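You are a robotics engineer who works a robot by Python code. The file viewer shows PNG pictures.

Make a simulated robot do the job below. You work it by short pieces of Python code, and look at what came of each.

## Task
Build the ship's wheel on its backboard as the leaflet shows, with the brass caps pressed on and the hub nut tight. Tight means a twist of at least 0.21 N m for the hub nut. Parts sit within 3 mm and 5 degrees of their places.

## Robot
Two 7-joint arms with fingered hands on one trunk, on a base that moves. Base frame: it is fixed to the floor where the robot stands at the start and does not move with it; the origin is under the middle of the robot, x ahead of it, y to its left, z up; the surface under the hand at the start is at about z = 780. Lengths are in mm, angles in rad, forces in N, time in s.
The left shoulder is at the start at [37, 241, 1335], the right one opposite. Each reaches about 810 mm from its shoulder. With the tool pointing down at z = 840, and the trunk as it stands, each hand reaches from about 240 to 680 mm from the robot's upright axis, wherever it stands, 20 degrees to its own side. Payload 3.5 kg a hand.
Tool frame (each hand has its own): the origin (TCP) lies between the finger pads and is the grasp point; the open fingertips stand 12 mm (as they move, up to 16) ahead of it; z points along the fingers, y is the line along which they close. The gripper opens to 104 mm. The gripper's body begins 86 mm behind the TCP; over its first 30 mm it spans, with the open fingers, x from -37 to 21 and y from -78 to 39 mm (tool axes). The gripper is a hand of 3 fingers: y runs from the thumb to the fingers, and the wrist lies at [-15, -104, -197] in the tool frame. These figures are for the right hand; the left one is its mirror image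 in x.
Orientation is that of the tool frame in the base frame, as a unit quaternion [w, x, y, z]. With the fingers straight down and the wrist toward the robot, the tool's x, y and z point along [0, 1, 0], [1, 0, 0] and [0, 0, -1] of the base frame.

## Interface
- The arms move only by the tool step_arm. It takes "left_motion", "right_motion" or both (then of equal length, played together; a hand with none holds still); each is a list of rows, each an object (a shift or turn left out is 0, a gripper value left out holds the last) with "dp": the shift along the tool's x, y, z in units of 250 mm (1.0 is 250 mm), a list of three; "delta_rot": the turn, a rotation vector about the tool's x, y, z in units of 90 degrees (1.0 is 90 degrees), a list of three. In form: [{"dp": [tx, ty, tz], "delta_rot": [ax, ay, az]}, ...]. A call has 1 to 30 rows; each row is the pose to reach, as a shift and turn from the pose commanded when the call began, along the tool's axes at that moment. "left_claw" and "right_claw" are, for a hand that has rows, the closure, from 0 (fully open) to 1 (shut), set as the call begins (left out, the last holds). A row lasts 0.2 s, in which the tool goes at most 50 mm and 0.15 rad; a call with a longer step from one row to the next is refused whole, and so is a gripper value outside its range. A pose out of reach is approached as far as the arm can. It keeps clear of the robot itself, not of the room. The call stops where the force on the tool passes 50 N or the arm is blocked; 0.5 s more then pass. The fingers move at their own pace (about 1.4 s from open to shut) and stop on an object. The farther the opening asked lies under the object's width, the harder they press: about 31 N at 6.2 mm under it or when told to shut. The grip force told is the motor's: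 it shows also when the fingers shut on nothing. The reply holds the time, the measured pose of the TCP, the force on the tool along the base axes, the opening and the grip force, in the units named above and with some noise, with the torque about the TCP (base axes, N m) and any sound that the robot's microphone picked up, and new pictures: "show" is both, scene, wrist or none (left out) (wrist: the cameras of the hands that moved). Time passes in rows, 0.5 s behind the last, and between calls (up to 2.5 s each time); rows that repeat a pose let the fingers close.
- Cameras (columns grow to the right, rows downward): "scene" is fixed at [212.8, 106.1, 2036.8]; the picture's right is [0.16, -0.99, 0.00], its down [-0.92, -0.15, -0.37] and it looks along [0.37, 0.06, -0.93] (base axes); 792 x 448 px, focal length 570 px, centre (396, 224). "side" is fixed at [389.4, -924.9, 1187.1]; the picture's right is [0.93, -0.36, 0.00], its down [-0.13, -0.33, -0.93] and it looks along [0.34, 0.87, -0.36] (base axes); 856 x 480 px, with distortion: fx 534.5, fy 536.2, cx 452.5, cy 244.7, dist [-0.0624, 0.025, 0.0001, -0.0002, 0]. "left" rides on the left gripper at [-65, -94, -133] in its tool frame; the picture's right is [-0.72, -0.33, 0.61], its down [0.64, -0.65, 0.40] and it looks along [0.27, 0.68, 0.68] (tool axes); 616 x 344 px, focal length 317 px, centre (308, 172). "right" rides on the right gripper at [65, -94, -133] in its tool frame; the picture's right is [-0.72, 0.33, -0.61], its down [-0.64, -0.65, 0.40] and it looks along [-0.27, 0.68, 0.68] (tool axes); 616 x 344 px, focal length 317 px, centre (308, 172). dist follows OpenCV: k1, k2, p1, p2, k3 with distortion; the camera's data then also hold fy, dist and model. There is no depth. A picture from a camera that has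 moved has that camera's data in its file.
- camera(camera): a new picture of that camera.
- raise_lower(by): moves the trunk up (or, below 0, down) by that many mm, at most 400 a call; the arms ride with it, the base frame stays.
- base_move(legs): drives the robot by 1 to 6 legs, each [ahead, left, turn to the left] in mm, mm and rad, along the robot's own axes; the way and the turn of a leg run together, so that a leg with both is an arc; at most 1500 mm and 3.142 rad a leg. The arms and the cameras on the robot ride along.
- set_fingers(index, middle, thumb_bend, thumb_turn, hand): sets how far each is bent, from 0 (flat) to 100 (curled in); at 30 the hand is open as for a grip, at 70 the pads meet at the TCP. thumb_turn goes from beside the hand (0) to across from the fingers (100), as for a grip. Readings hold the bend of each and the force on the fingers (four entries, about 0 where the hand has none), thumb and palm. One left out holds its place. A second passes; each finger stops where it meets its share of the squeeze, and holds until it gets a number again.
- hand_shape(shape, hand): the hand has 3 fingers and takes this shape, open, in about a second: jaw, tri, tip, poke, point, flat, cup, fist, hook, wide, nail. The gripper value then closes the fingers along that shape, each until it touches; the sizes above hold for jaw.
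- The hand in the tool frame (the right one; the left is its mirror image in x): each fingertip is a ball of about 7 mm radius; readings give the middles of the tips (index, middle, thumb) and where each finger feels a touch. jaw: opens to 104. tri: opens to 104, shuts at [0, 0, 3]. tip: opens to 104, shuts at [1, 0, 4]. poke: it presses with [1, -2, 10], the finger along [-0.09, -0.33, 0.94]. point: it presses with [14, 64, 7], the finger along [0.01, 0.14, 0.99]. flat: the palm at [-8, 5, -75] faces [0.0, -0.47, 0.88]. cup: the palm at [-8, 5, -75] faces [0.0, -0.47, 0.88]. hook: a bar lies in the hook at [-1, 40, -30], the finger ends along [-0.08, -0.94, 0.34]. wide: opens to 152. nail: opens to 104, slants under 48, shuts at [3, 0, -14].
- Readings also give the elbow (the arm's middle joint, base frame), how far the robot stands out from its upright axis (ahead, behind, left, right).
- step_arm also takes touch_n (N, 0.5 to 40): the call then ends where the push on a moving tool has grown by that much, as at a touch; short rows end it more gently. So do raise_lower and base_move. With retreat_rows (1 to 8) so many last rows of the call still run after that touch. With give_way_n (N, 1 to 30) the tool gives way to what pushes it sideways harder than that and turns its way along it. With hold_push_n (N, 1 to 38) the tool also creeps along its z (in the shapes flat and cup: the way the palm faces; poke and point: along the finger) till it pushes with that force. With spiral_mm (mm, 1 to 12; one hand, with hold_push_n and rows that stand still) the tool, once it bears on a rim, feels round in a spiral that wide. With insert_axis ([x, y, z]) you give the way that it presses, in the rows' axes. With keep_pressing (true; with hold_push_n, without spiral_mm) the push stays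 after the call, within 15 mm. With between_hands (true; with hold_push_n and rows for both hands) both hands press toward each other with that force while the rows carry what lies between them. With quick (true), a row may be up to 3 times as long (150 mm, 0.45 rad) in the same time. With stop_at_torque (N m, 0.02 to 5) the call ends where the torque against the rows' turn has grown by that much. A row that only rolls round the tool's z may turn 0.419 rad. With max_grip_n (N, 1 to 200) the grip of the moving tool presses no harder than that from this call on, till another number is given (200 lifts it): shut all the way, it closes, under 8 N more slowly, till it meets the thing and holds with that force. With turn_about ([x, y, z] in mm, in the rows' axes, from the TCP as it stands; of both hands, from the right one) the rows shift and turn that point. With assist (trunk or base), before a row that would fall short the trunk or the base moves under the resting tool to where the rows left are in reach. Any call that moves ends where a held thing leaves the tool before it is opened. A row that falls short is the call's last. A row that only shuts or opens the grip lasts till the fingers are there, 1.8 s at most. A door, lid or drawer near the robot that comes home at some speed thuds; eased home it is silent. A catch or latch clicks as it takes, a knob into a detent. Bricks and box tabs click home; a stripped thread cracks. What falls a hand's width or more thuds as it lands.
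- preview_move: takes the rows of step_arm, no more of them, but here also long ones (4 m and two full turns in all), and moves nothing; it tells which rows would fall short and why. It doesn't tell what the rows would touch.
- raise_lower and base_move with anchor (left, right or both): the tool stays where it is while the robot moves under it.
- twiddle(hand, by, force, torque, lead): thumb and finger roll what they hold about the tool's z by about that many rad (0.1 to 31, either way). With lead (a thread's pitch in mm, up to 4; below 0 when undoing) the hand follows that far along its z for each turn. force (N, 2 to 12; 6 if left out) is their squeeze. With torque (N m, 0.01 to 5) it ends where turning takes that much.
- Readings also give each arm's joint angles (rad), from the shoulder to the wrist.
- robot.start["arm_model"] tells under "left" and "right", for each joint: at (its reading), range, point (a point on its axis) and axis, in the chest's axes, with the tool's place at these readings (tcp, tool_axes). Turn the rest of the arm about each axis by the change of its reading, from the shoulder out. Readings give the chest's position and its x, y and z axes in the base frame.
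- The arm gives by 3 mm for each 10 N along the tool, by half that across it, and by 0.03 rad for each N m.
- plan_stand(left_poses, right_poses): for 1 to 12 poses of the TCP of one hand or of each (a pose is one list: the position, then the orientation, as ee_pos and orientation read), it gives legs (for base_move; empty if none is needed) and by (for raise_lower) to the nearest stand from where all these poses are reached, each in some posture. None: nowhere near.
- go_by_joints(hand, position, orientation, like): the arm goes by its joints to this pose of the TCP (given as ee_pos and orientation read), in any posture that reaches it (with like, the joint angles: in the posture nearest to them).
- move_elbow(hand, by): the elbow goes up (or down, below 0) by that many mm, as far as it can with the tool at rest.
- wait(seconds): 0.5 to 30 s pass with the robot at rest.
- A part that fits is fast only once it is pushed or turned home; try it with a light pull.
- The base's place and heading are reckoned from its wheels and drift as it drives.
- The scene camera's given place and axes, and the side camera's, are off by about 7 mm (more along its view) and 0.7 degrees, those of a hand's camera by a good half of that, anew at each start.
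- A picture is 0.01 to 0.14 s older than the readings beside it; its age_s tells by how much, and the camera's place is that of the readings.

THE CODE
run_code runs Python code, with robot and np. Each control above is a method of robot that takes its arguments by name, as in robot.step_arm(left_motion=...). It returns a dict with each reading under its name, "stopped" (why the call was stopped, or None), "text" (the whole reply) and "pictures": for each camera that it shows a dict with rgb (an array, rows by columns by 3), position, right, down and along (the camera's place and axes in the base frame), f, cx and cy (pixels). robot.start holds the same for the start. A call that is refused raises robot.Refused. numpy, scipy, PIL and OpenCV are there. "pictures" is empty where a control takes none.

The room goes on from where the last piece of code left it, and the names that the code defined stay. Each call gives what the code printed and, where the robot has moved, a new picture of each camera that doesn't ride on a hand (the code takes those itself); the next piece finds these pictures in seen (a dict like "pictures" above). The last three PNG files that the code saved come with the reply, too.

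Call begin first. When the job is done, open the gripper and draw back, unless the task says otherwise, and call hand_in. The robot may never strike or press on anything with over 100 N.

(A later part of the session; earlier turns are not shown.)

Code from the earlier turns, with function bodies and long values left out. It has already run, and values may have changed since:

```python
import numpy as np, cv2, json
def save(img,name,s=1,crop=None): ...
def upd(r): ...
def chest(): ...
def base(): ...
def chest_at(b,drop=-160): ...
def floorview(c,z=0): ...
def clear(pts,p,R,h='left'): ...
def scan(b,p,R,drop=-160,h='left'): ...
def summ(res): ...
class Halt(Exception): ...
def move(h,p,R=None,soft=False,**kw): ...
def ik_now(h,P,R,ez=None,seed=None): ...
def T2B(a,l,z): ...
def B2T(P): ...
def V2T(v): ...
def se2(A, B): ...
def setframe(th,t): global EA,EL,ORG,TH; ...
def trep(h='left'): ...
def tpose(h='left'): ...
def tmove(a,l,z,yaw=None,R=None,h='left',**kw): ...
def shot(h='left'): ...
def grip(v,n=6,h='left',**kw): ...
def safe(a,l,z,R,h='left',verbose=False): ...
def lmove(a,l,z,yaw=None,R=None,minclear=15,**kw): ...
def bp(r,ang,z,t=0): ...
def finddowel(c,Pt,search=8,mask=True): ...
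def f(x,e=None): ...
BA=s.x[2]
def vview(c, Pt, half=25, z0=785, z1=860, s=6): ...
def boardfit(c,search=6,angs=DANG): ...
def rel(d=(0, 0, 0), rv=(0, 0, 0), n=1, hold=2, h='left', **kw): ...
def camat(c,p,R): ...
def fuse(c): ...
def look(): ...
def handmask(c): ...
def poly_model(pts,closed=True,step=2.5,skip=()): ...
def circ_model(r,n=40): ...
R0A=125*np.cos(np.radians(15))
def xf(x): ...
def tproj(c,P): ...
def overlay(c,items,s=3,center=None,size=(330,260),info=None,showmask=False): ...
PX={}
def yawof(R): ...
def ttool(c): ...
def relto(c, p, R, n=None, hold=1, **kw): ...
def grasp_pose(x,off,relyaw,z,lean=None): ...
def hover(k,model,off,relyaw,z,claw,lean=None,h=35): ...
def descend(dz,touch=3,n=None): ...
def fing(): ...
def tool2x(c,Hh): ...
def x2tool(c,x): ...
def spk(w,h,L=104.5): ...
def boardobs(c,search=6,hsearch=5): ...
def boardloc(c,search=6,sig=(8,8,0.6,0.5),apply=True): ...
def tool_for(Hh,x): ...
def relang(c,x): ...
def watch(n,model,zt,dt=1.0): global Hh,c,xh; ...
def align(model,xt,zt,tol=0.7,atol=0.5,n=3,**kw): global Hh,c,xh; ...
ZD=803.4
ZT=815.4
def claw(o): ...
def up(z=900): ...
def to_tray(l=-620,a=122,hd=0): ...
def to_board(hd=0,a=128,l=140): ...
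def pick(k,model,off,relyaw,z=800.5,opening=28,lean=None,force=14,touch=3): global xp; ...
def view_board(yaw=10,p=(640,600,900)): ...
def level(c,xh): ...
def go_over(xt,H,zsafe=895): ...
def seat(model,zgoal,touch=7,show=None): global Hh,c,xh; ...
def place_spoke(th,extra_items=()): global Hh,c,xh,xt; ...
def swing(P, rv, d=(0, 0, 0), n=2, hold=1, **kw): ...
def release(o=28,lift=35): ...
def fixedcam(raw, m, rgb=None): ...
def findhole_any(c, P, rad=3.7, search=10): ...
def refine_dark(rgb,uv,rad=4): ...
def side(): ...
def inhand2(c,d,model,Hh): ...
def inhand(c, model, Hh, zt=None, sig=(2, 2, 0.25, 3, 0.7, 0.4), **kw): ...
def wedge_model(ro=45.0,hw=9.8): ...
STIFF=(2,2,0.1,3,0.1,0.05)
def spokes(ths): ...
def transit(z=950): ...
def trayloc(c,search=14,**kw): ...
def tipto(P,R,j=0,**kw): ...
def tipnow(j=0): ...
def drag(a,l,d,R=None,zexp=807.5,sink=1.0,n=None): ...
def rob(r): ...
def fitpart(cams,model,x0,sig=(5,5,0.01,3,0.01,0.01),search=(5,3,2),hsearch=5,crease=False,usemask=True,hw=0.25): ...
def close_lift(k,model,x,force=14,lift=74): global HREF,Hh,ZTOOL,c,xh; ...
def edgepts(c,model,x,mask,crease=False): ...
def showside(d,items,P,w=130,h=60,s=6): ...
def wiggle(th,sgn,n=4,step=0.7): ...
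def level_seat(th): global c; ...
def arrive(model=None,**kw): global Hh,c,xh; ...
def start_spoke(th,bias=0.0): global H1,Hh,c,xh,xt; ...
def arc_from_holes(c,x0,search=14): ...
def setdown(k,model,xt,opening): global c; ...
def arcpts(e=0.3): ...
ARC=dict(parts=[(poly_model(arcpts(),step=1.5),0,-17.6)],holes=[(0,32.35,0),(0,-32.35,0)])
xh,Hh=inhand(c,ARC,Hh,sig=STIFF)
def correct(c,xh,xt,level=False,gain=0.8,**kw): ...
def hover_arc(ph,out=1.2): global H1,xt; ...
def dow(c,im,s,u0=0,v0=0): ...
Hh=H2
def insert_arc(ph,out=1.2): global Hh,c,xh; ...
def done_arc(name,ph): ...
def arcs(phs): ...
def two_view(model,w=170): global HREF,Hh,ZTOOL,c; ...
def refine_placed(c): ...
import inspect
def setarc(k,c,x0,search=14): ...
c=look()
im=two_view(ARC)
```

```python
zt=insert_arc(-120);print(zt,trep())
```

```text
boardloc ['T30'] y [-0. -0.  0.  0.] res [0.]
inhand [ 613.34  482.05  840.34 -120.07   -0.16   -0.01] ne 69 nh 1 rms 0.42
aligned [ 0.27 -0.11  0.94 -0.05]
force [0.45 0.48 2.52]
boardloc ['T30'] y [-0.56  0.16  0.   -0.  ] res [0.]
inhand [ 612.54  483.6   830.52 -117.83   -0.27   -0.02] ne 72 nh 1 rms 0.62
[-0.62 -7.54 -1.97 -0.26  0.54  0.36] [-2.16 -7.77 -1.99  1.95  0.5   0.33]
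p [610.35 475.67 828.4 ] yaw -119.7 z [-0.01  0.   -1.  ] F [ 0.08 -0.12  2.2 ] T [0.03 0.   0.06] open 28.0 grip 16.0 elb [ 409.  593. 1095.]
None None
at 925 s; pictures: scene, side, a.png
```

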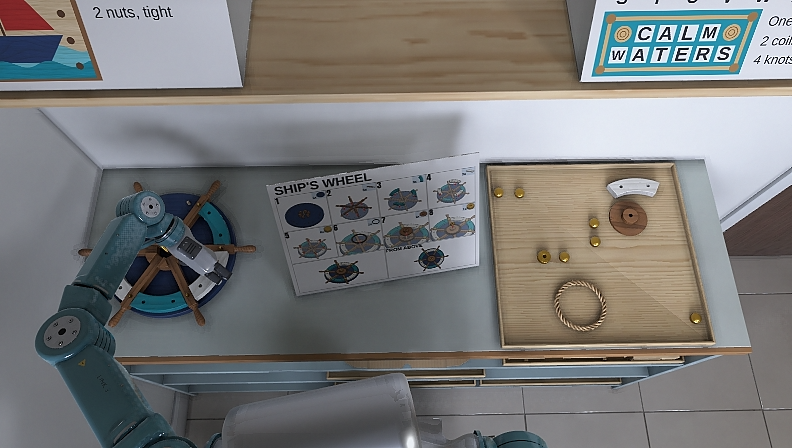

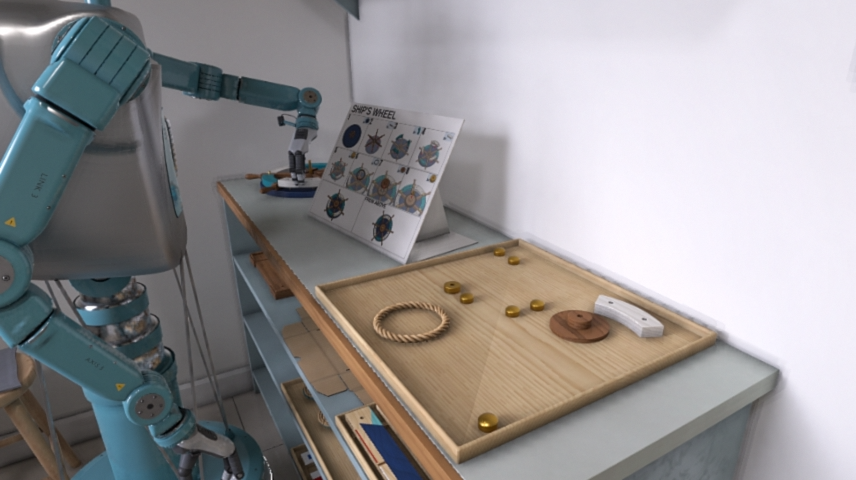

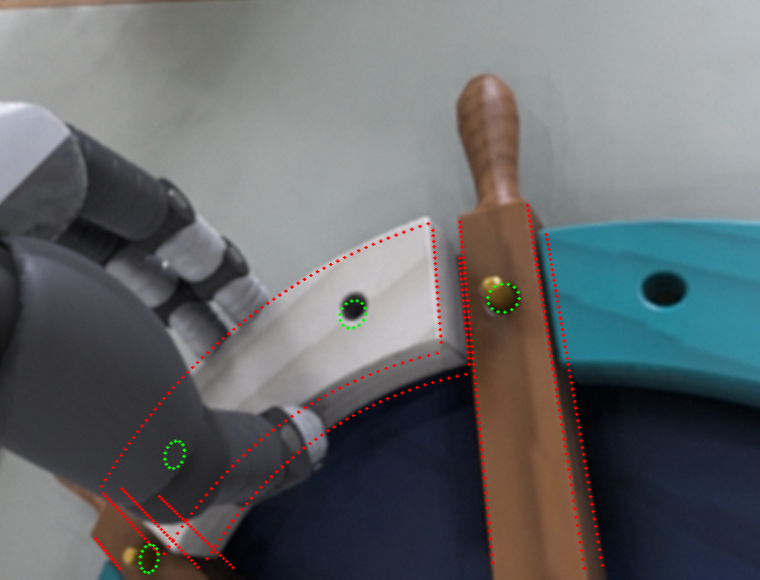

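```python
c0=c;x0,i0=fitpart(c0,ARC,xh,sig=(3,3,2,3,2,4),search=(5,3,2));print(x0,i0['rms'],relang(c0,x0))
rel((0,0,8),n=3,hold=2);fing();c=look();boardloc(c,4);x1,i1=fitpart(c,ARC,tool2x(c,Hh),sig=(3,3,2,3,2,4),search=(7,5,3,2));print(x1,i1['rms'],relang(c,x1))
save(np.hstack([overlay(c0,[],3,(380,190),(260,230)),overlay(c,[(ARC,x1)],3,(380,190),(260,230))]),'a.png')
```

```text
[ 612.11  482.11  828.74 -118.8    -1.89    2.94] 0.4670231369397869 [-1.76 -6.27 -0.21  0.97 -1.13  3.3 ]
tips [[-5.9, 21.5, 4.0], [10.8, 20.8, 2.8], [0.1, -21.9, 3.4]] ff [10.4, 4.8, 0.1, 0.0, 15.4, 0.0] open 28.0 grip 16.8
boardloc ['T30'] y [ 0.23  0.25 -0.   -0.  ] res [0.]
[ 612.99  482.33  835.31 -119.3     1.29    1.1 ] 0.33076903916077643 [-0.63 -6.98 -1.    0.58  2.01  1.51]
at 926 s; pictures: scene, side, a.png
```

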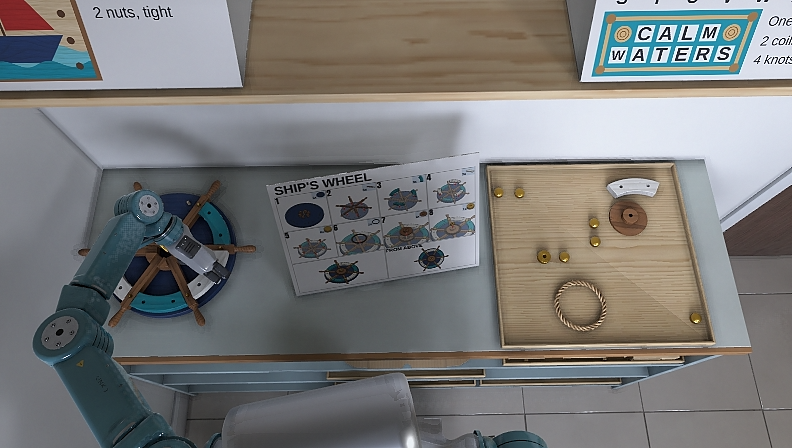

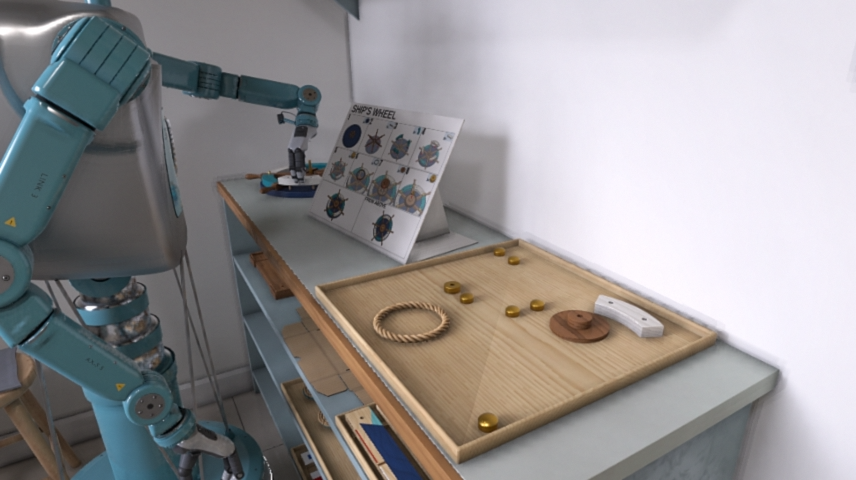

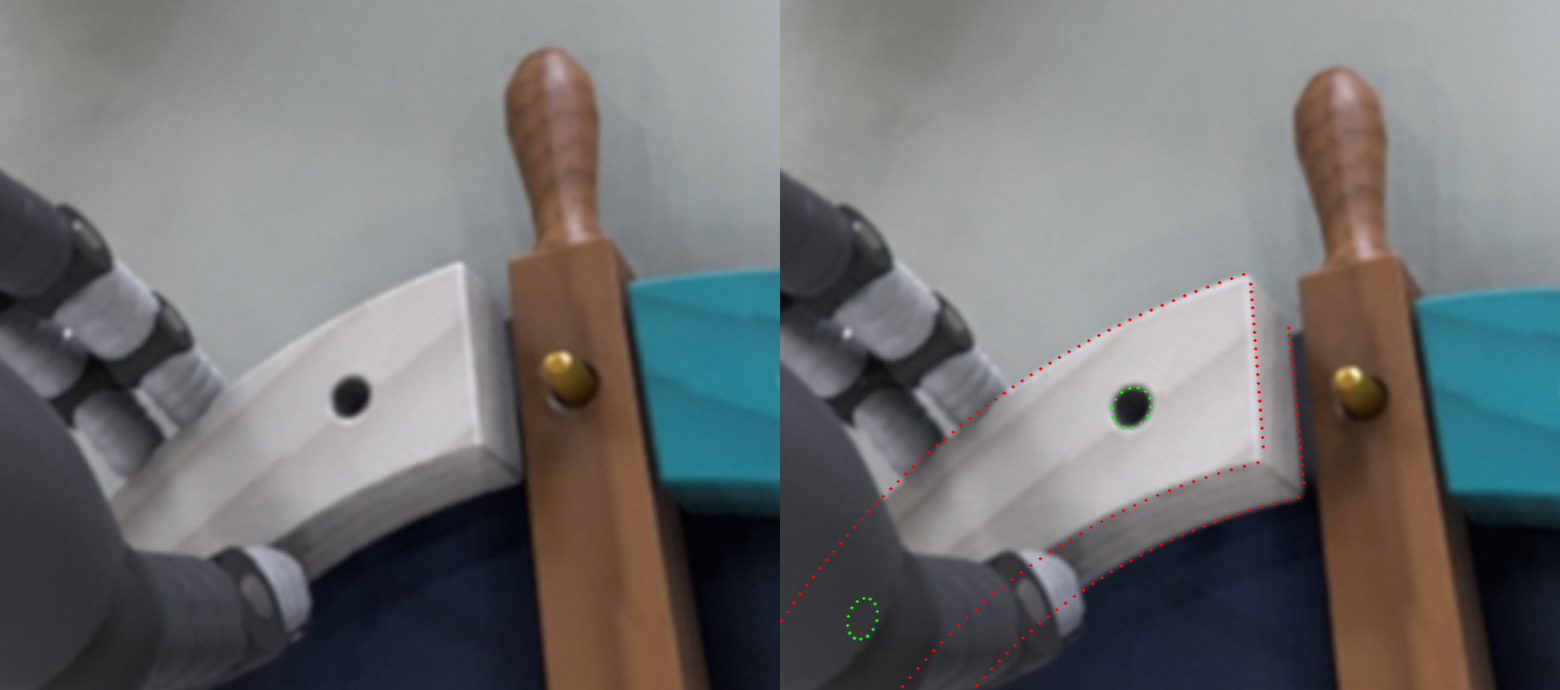

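```python
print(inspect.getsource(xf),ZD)
save(np.hstack([overlay(c0,[],8,(285,310),(90,68)),overlay(c0,[(ARC,x0)]+spokes([-90]),8,(285,310),(90,68))]),'a.png')
save(np.hstack([overlay(c,[],8,(285,310),(90,68)),overlay(c,[(ARC,x1)]+spokes([-90]),8,(285,310),(90,68))]),'b.png')
d=side();save(showside(d,[],x1[:3],70,50,12),'c.png')
```

```text
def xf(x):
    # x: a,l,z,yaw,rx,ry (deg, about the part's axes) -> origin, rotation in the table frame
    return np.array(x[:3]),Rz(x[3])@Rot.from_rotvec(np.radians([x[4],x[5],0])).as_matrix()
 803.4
at 926 s; pictures: a.png, b.png, c.png
```

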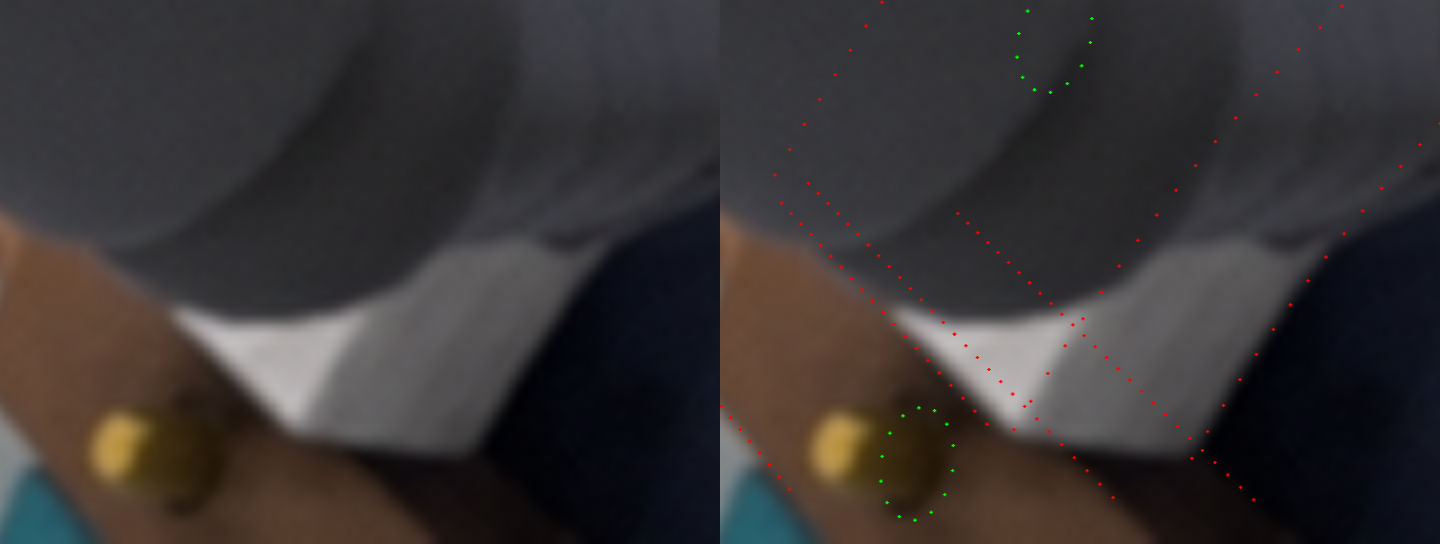

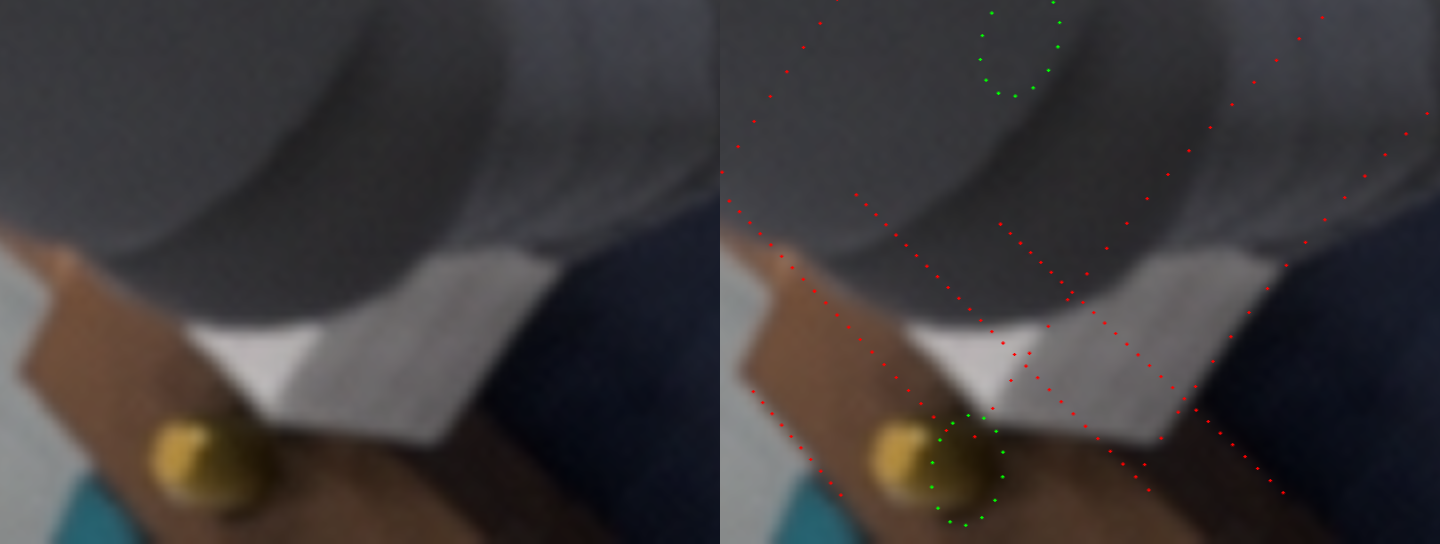

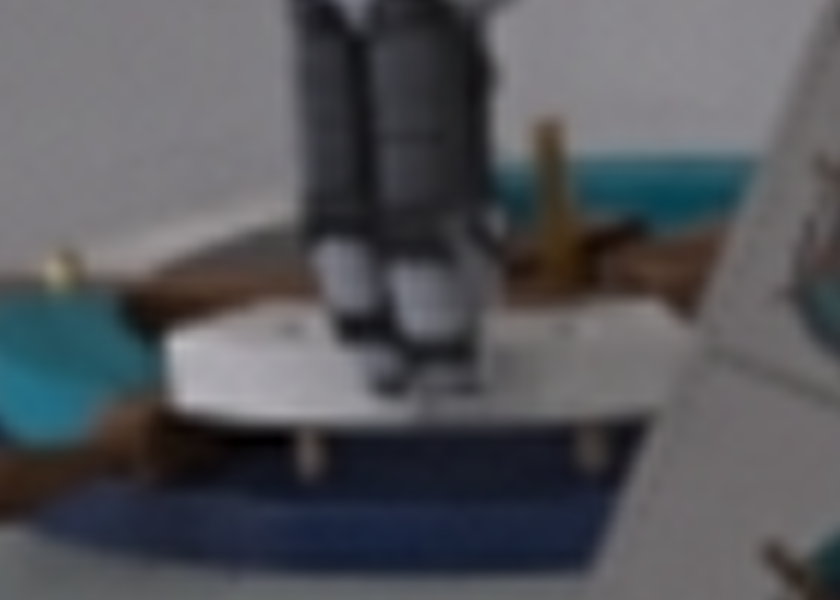

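```python
xr=x1.copy();xr[2]-=0.2;xr[4]=0.4;xr[5]=0.6
HREF=x2tool(c,xr);Hh=HREF
xt=np.r_[bp(R0A+1.0,-120,ZT+22),-120+BA]
e=align(ARC,xt,None,sig=STIFF,tol=0.5,atol=0.5)
zt=insert_arc(-120);print(zt,trep())
```

```text
boardloc ['T30'] y [ 0.  0. -0.  0.] res [0.]
inhand [ 613.1   482.23  835.1  -119.84    0.41    0.6 ] ne 69 nh 1 rms 0.28
aligned [-0.07 -0.1  -2.3   0.18]
boardloc ['T30'] y [-0. -0.  0.  0.] res [0.]
inhand [ 613.1   482.23  835.1  -119.84    0.41    0.6 ] ne 69 nh 1 rms 0.28
aligned [-0.07 -0.1  -2.3   0.18]
force [-0.15  0.19 -0.4 ]
boardloc ['T30'] y [ 0.57  1.16 -0.   -0.01] res [0.]
inhand [ 612.37  481.84  828.55 -120.25    0.37    0.63] ne 71 nh 1 rms 0.47
[-0.47 -6.94 -0.79  0.02  1.13  1.02] [-0.9  -6.96 -0.8  -0.42  1.09  1.03]
TOUCH
p [610.61 476.38 816.1 ] yaw -119.4 z [-0.02 -0.   -1.  ] F [0.27 0.35 0.9 ] T [ 0.    0.02 -0.01] open 27.5 grip 15.8 elb [ 409.  589. 1088.]
part top at 818.2 (goal 815.4) stopped
tips [[-5.8, 20.0, 3.4], [10.8, 20.8, 2.8], [0.1, -21.9, 3.4]] ff [10.1, 4.3, 0.0, 0.0, 14.9, 0.0] open 27.5 grip 15.8
force [-0.22  0.33  0.91]
p [610.63 476.48 816.1 ] yaw -119.4 z [-0.02 -0.   -1.  ] F [0.45 1.24 1.9 ] T [-0.06  0.02 -0.03] open 27.3 grip 15.4 elb [ 409.  589. 1088.]
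818.214537514024 None
at 933 s; pictures: scene, side, a.png
```

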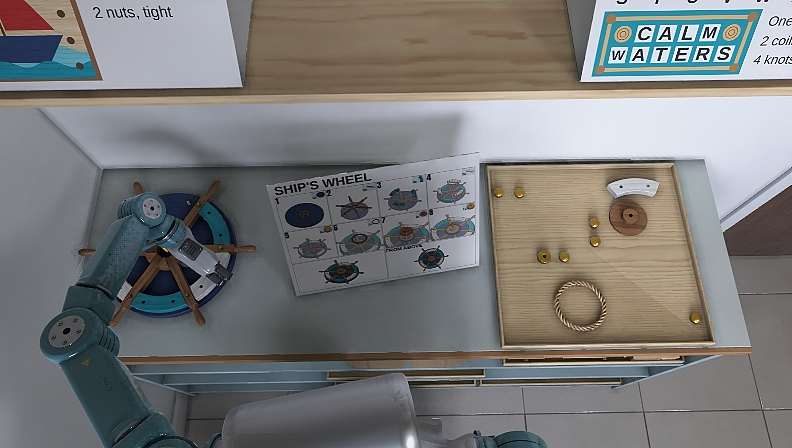

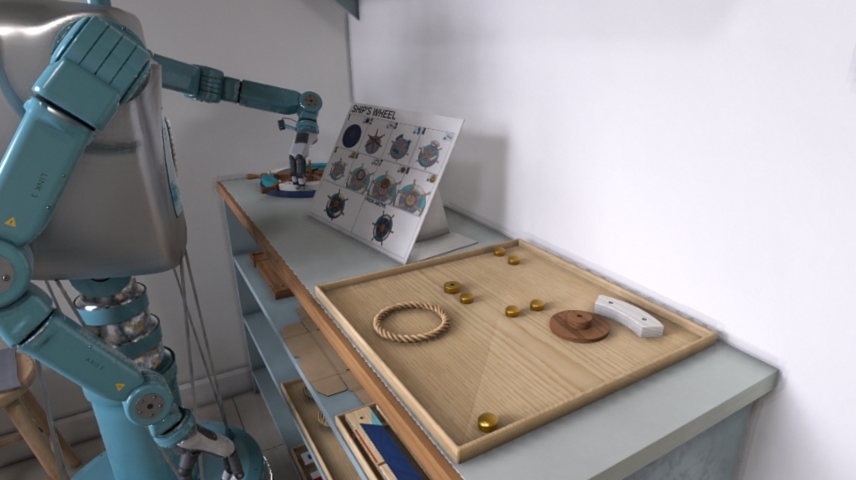

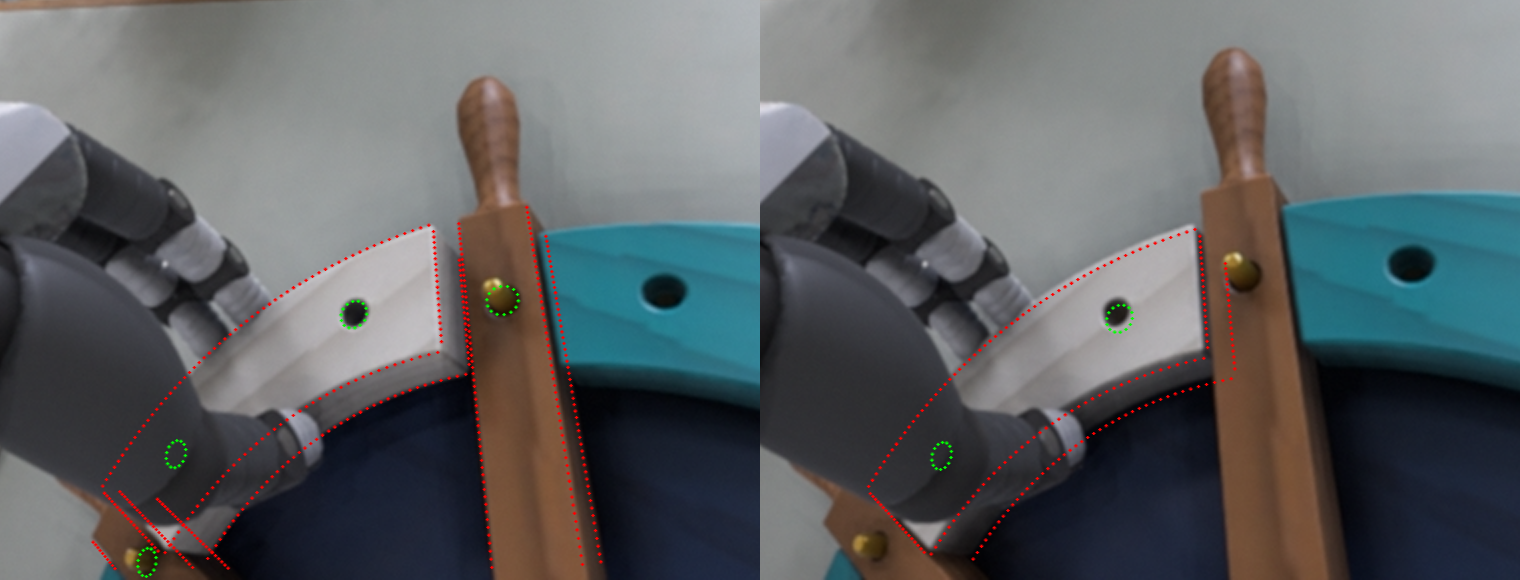

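```python
r=rel((0,0,-4),n=4,hold=2,touch_n=9);print(r['stopped']);trep();r=upd(robot.wait(seconds=0.5));print(V2T(r['left_mean force']))
done_arc('W3',-120);lmove(620,540,900,-55);c=look();boardloc(c,4);im1=overlay(c,arcs([-60,-120,180]),1,(308,172),(616,344))
lmove(640,600,900,10,hold=2);c=look();boardloc(c,4);refine_placed(c)
x,i=fitpart(c,ARC,np.r_[bp(R0A,-120,ZT),-120],sig=(2,2,2,2,2,2),search=(4,3,2));print(x,bp(R0A,-120,ZT),i['ne'],i['rms'])
save(np.vstack([im1,overlay(c,arcs([-120,-60]),1,(308,172),(616,344))]),'a.png',2)
```

```text
None
p [610.36 477.15 816.9 ] yaw -119.2 z [-0.01 -0.   -1.  ] F [-1.06  1.33  9.2 ] T [0.   0.02 0.  ] open 27.4 grip 16.3 elb [ 412.  588. 1085.]
[-0.73  1.84  8.76]
boardloc ['T30', 'W30', 'W31'] y [-0.76 -1.62  0.9  -0.38] res [0.2 0.1 0.5]
boardloc [15, 345, 'T10', 'T11', 'W30', 'W31'] y [-0.26  0.16 -0.28  0.7 ] res [0.4 0.3 0.2 0.8 0.8 0.1]
[ 614.44  483.31  812.71 -121.13    2.18    2.53] [613.68 483.2  815.4 ] 83 0.554360703314273
at 945 s; pictures: scene, side, a.png
```

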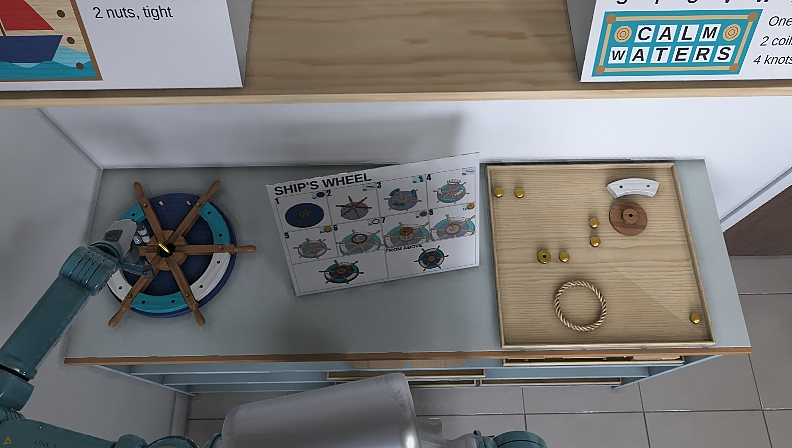

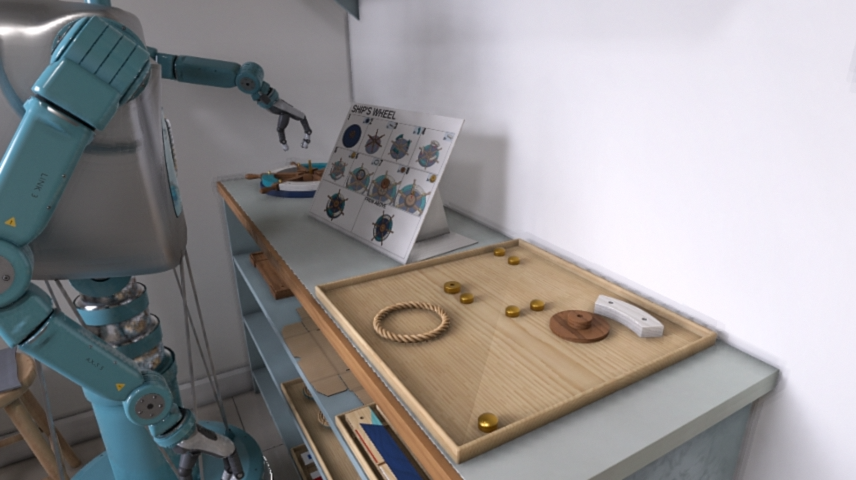

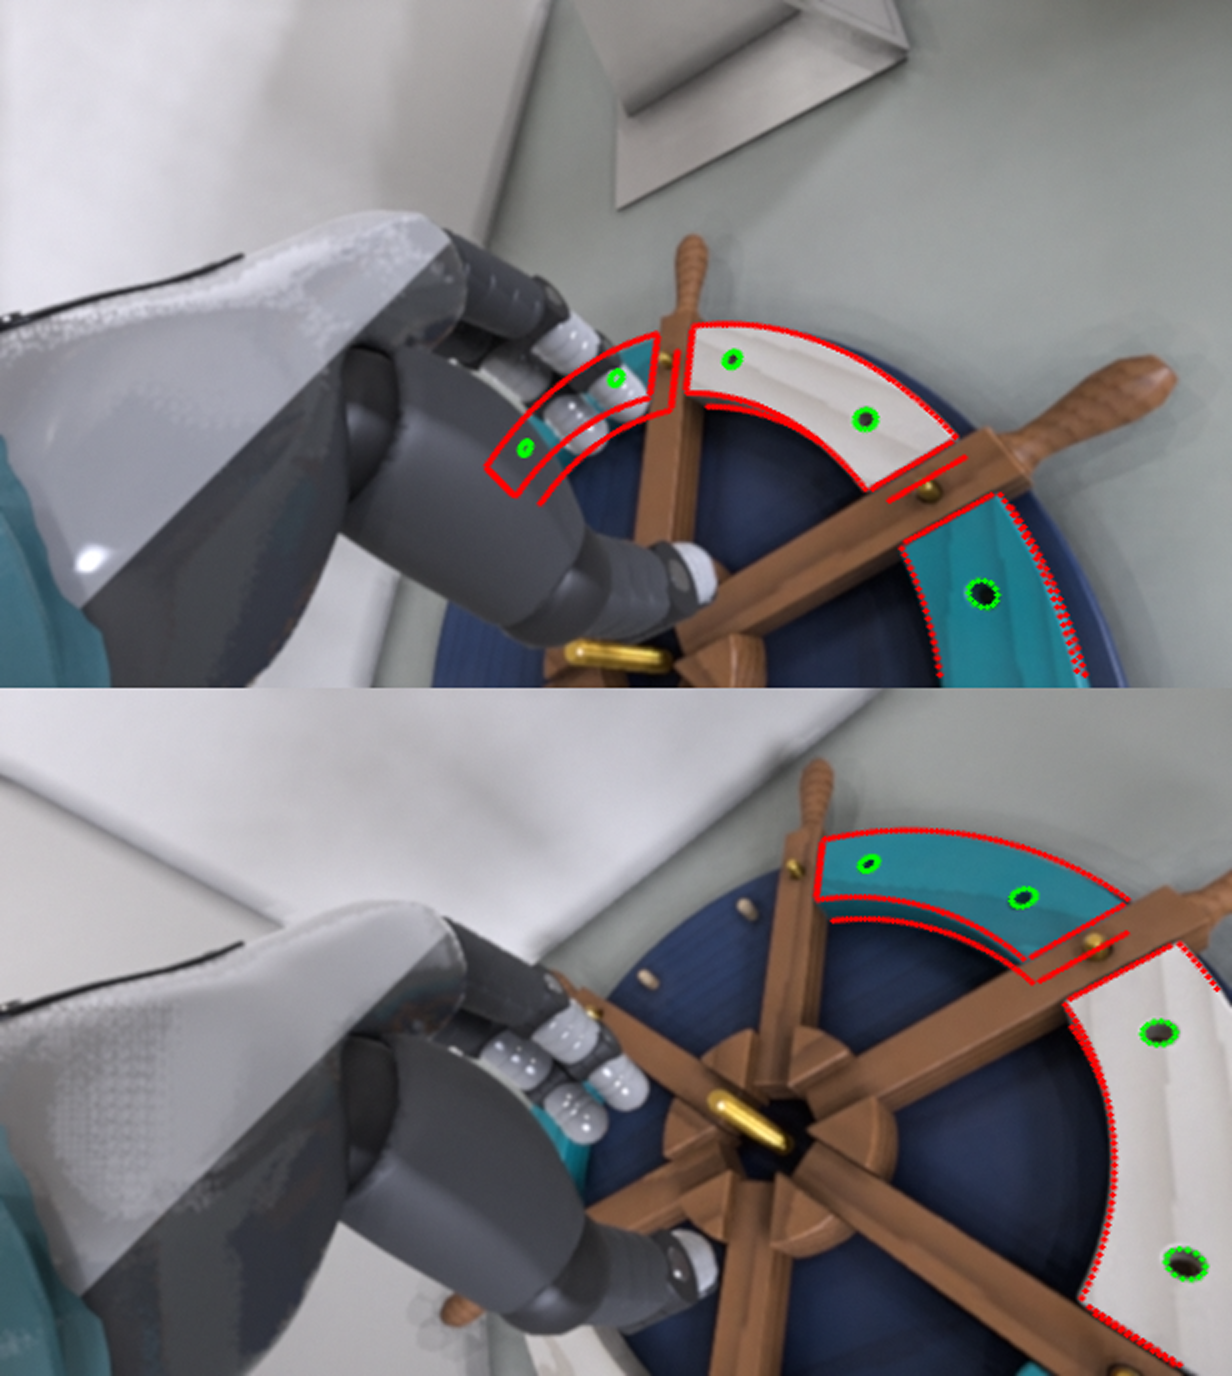

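```python
to_tray();lmove(640,-300,910,40,hold=2);c=look();CAPV=[]
lmove(700,-420,910,0,hold=2);c=look();trayloc(c);c=look();trayloc(c,5)
x=setarc('W2',c,PX['W2'],6)
pick('W2',ARC,(4.25,0),0,z=800.8,opening=42,force=16);trep()
```

```text
base [ 122.26 -617.23    0.3 ] None 
trayloc ['hub', 'W2a', 'W2b'] shift [-13.52   2.78] dth -0.97 res 0.27
trayloc ['hub', 'W2a', 'W2b'] shift [-0.05  0.1 ] dth -0.00 res 0.27
hole distance 64.3
[ 821.18 -506.68  803.93    2.3 ] 143 2 0.32
fit W2 [ 822.72 -508.26  803.93    2.1 ] d [ 1.55 -1.58  0.   -0.19] 96 1 0.14
tips [[-5.3, 20.9, 3.8], [10.3, 21.0, 4.8], [0.4, -21.2, 2.6]] ff [10.6, 4.2, 0.0, 0.0, 14.8, 0.0] open 27.0 grip 16.3
gripped [ 821.02 -506.68  803.92    1.9     0.01   -0.  ] 67 0.13
inhand [ 823.62 -507.06  876.59    1.5     0.2     0.06] ne 66 nh 1 rms 0.25
tips [[-6.9, 21.1, 4.5], [10.3, 21.0, 4.8], [0.4, -21.2, 2.6]] ff [10.4, 4.4, 0.1, 0.0, 14.8, 0.0] open 26.9 grip 15.4
rel [-0.37 -5.56 -3.22 -0.93  0.15  0.02]
p [ 829.05 -506.12  873.9 ] yaw 2.4 z [-0.  0. -1.] F [ 0.22  0.06 -0.2 ] T [ 0.02 -0.   -0.01] open 26.9 grip 15.4 elb [ 495. -332. 1094.]
at 965 s; pictures: scene, side, a.png
```

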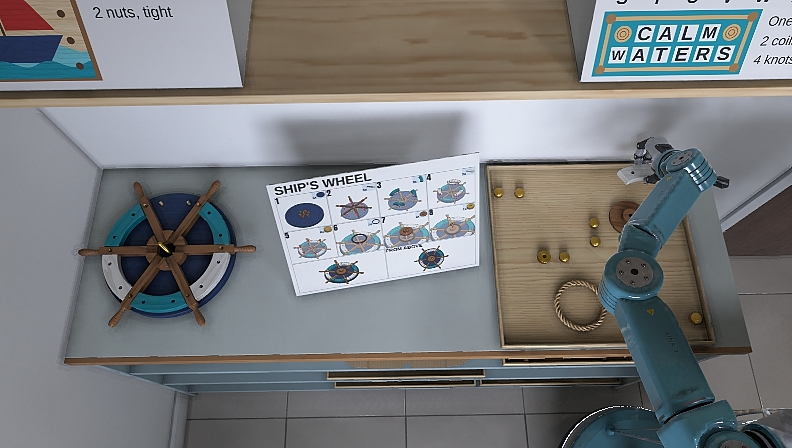

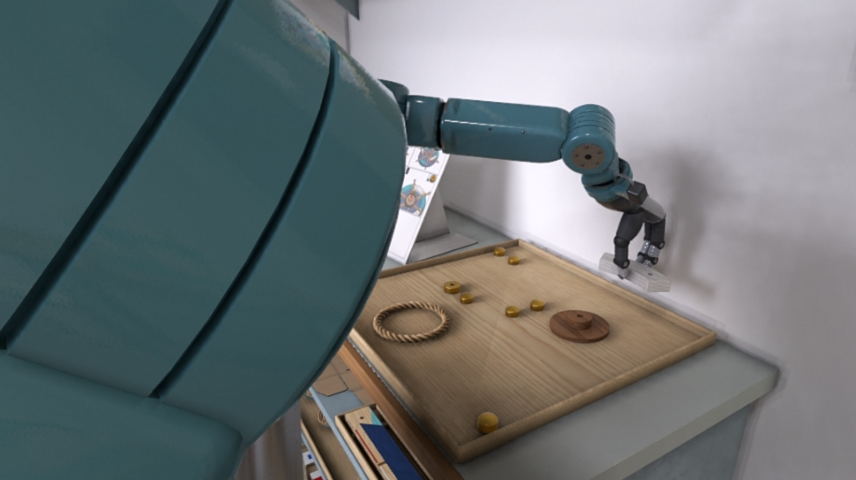

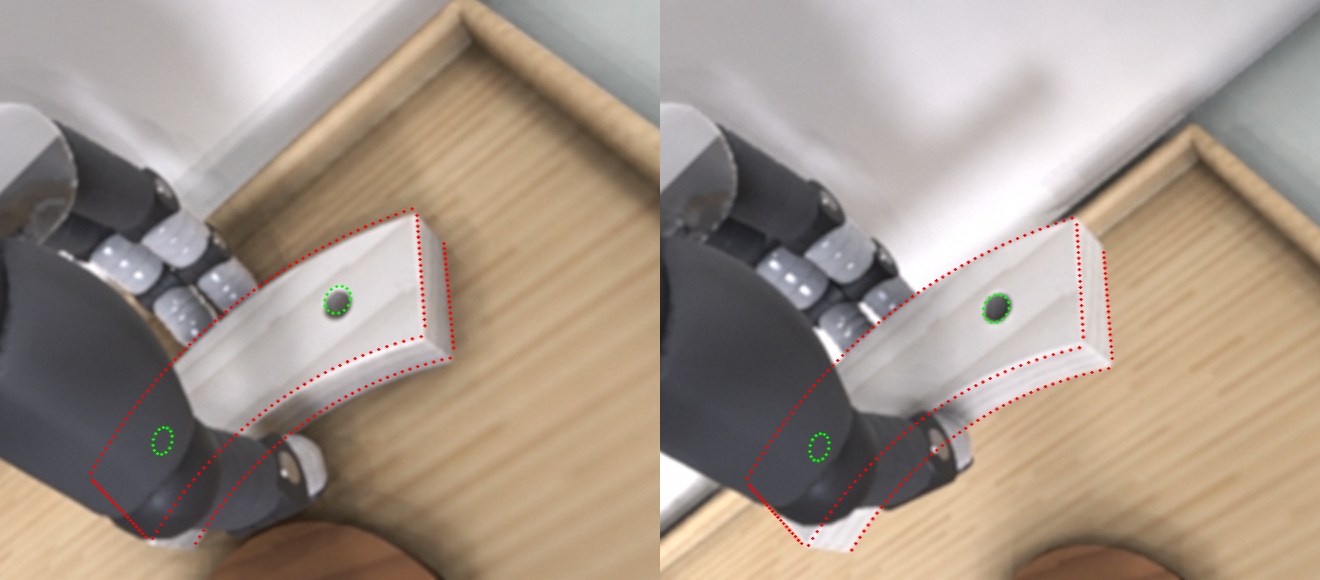

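```python
lmove(680,-440,890,-30);lmove(620,-460,880,-80,hold=2)
im=two_view(ARC);save(im,'b.png')
up(930);to_board();arrive(ARC);refine_placed(c);print(trep(),base(),xh)
e=hover_arc(0);print(trep())
x1,i1=fitpart(c,ARC,xh,sig=(3,3,2,3,2,4),search=(5,3,2));print(x1,i1['rms'],relang(c,x1))
save(overlay(c,[(ARC,xh),(ARC,np.r_[bp(R0A,0,ZT),0+BA])]+arcs([-60,60]),2,(308,172),(616,344)),'a.png')
```

```text
two views [ 617.87 -454.84  883.96  -80.82    1.      0.52] [65, 127] 0.62
[-1.45 -5.55 -3.22 -1.01  1.42  0.69]
base [129.09 132.73   0.53] None 
boardloc [15, 345, 'T10', 'T11', 'W30'] y [-8.67  0.02 -0.08  1.1 ] res [0.2 0.1 0.4 0.5 2.1]
boardloc [15, 345, 'T10', 'T11', 'W30'] y [-0.03 -0.02 -0.05  0.01] res [0.2 0.1 0.4 0.5 2.1]
inhand [643.26 599.04 904.14   7.42   1.59   0.58] ne 65 nh 1 rms 0.38
p [649.17 600.25 900.1 ] yaw 9.0 z [ 0.  0. -1.] F [ 0.2  -0.04 -0.3 ] T [-0.   -0.01  0.03] open 26.9 grip 16.4 elb [ 279.  675. 1144.]
None [129.05 143.51  -0.58] [643.26 599.04 904.14   7.42   1.59   0.58]
boardloc ['T10'] y [-0.37 -0.21 -0.   -0.  ] res [0.]
inhand [797.09 586.97 837.74   0.43  -0.18   0.1 ] ne 65 nh 1 rms 0.23
boardloc ['T10'] y [-0.51  0.66 -0.    0.  ] res [0.]
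inhand [796.15 586.99 838.91   0.02  -0.16   0.16] ne 65 nh 1 rms 0.22
boardloc ['T10'] y [ 0.19 -0.88  0.   -0.  ] res [0.]
inhand [795.65 588.45 839.85   0.01  -0.1    0.14] ne 65 nh 1 rms 0.23
boardloc ['T10'] y [0.14 0.27 0.   0.  ] res [0.]
inhand [796.   587.72 838.64   0.02  -0.08   0.1 ] ne 65 nh 1 rms 0.23
aligned [-0.02  0.02 -0.76  0.04]
p [801.35 588.4  834.8 ] yaw 1.0 z [ 0.01 -0.03 -1.  ] F [-0.01 -1.02 -0.2 ] T [-0.05  0.    0.01] open 26.9 grip 16.0 elb [ 424.  581. 1090.]
None
[795.55 587.59 839.34   0.4    0.6   -0.2 ] 0.21227567675355577 [-1.18 -6.56 -3.94 -0.66  2.11  0.38]
at 983 s; pictures: scene, side, b.png, a.png
```

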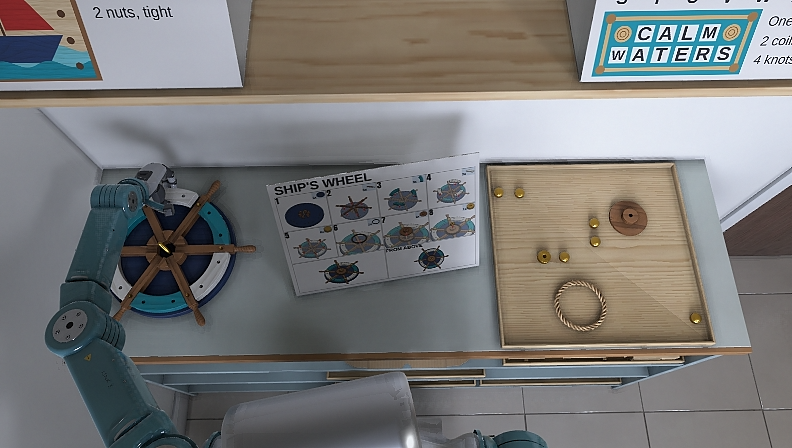

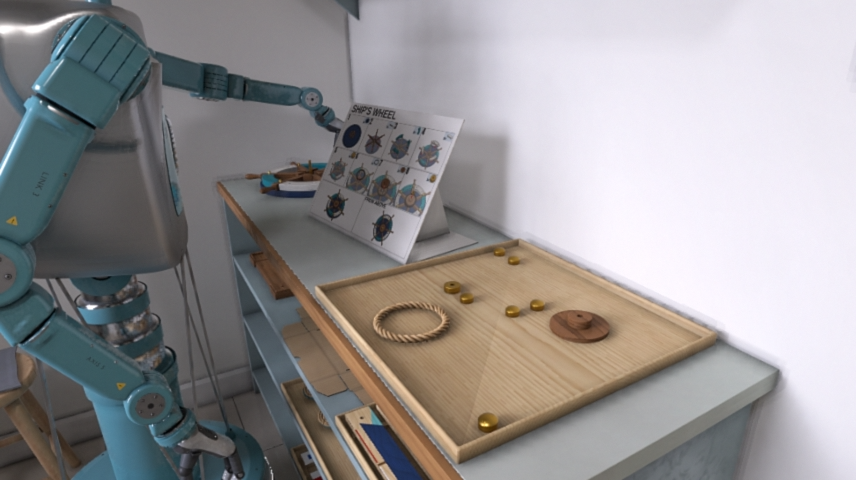

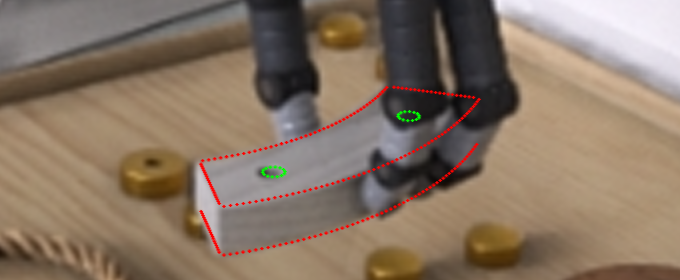

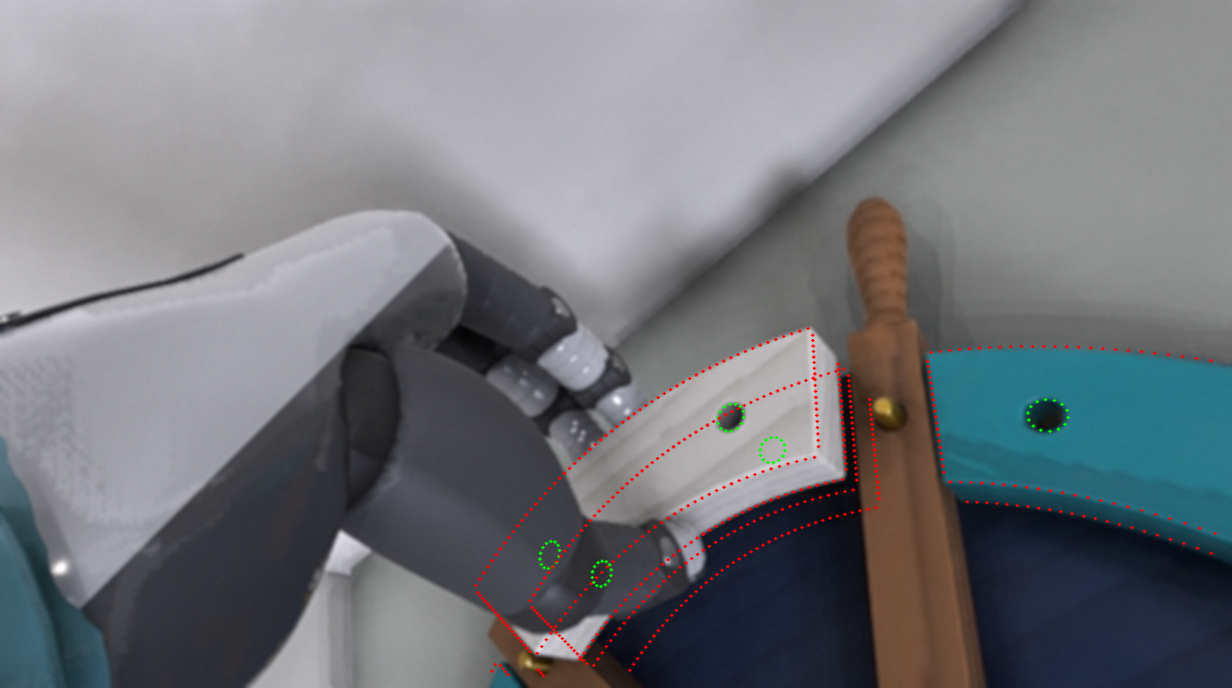

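```python
zt=insert_arc(0);print(zt,trep())
```

```text
boardloc ['T10'] y [0. 0. 0. 0.] res [0.]
inhand [795.99 587.71 838.64   0.03  -0.08   0.1 ] ne 65 nh 1 rms 0.22
aligned [-0.04  0.01 -0.76  0.04]
force [-0.17  0.22 -0.47]
boardloc ['T10'] y [ 0.64 -0.69  0.   -0.  ] res [0.]
inhand [795.65 588.39 830.48   0.15  -0.11   0.17] ne 65 nh 1 rms 0.22
[-1.05 -6.13 -3.24 -1.02  1.43  0.69] [-0.81 -6.11 -3.25 -0.9   1.43  0.68]
TOUCH
p [800.14 589.82 813.2 ] yaw 1.1 z [ 0.01 -0.03 -1.  ] F [-0.61  0.02  0.4 ] T [-0.   -0.01  0.  ] open 26.9 grip 15.7 elb [ 427.  578. 1080.]
part top at 816.1 (goal 815.4) stopped
tips [[-6.5, 19.9, 4.3], [11.6, 21.0, 3.4], [1.3, -22.9, 2.8]] ff [10.6, 4.8, 0.0, 0.0, 16.0, 0.0] open 26.9 grip 15.7
force [-0.98  0.97  2.11]
p [800.41 589.66 813.  ] yaw 1.1 z [ 0.01 -0.03 -1.  ] F [-3.04  0.63  2.8 ] T [0.01 0.02 0.  ] open 27.0 grip 15.7 elb [ 427.  573. 1081.]
816.108949456659 None
at 990 s; pictures: scene, side, a.png
```

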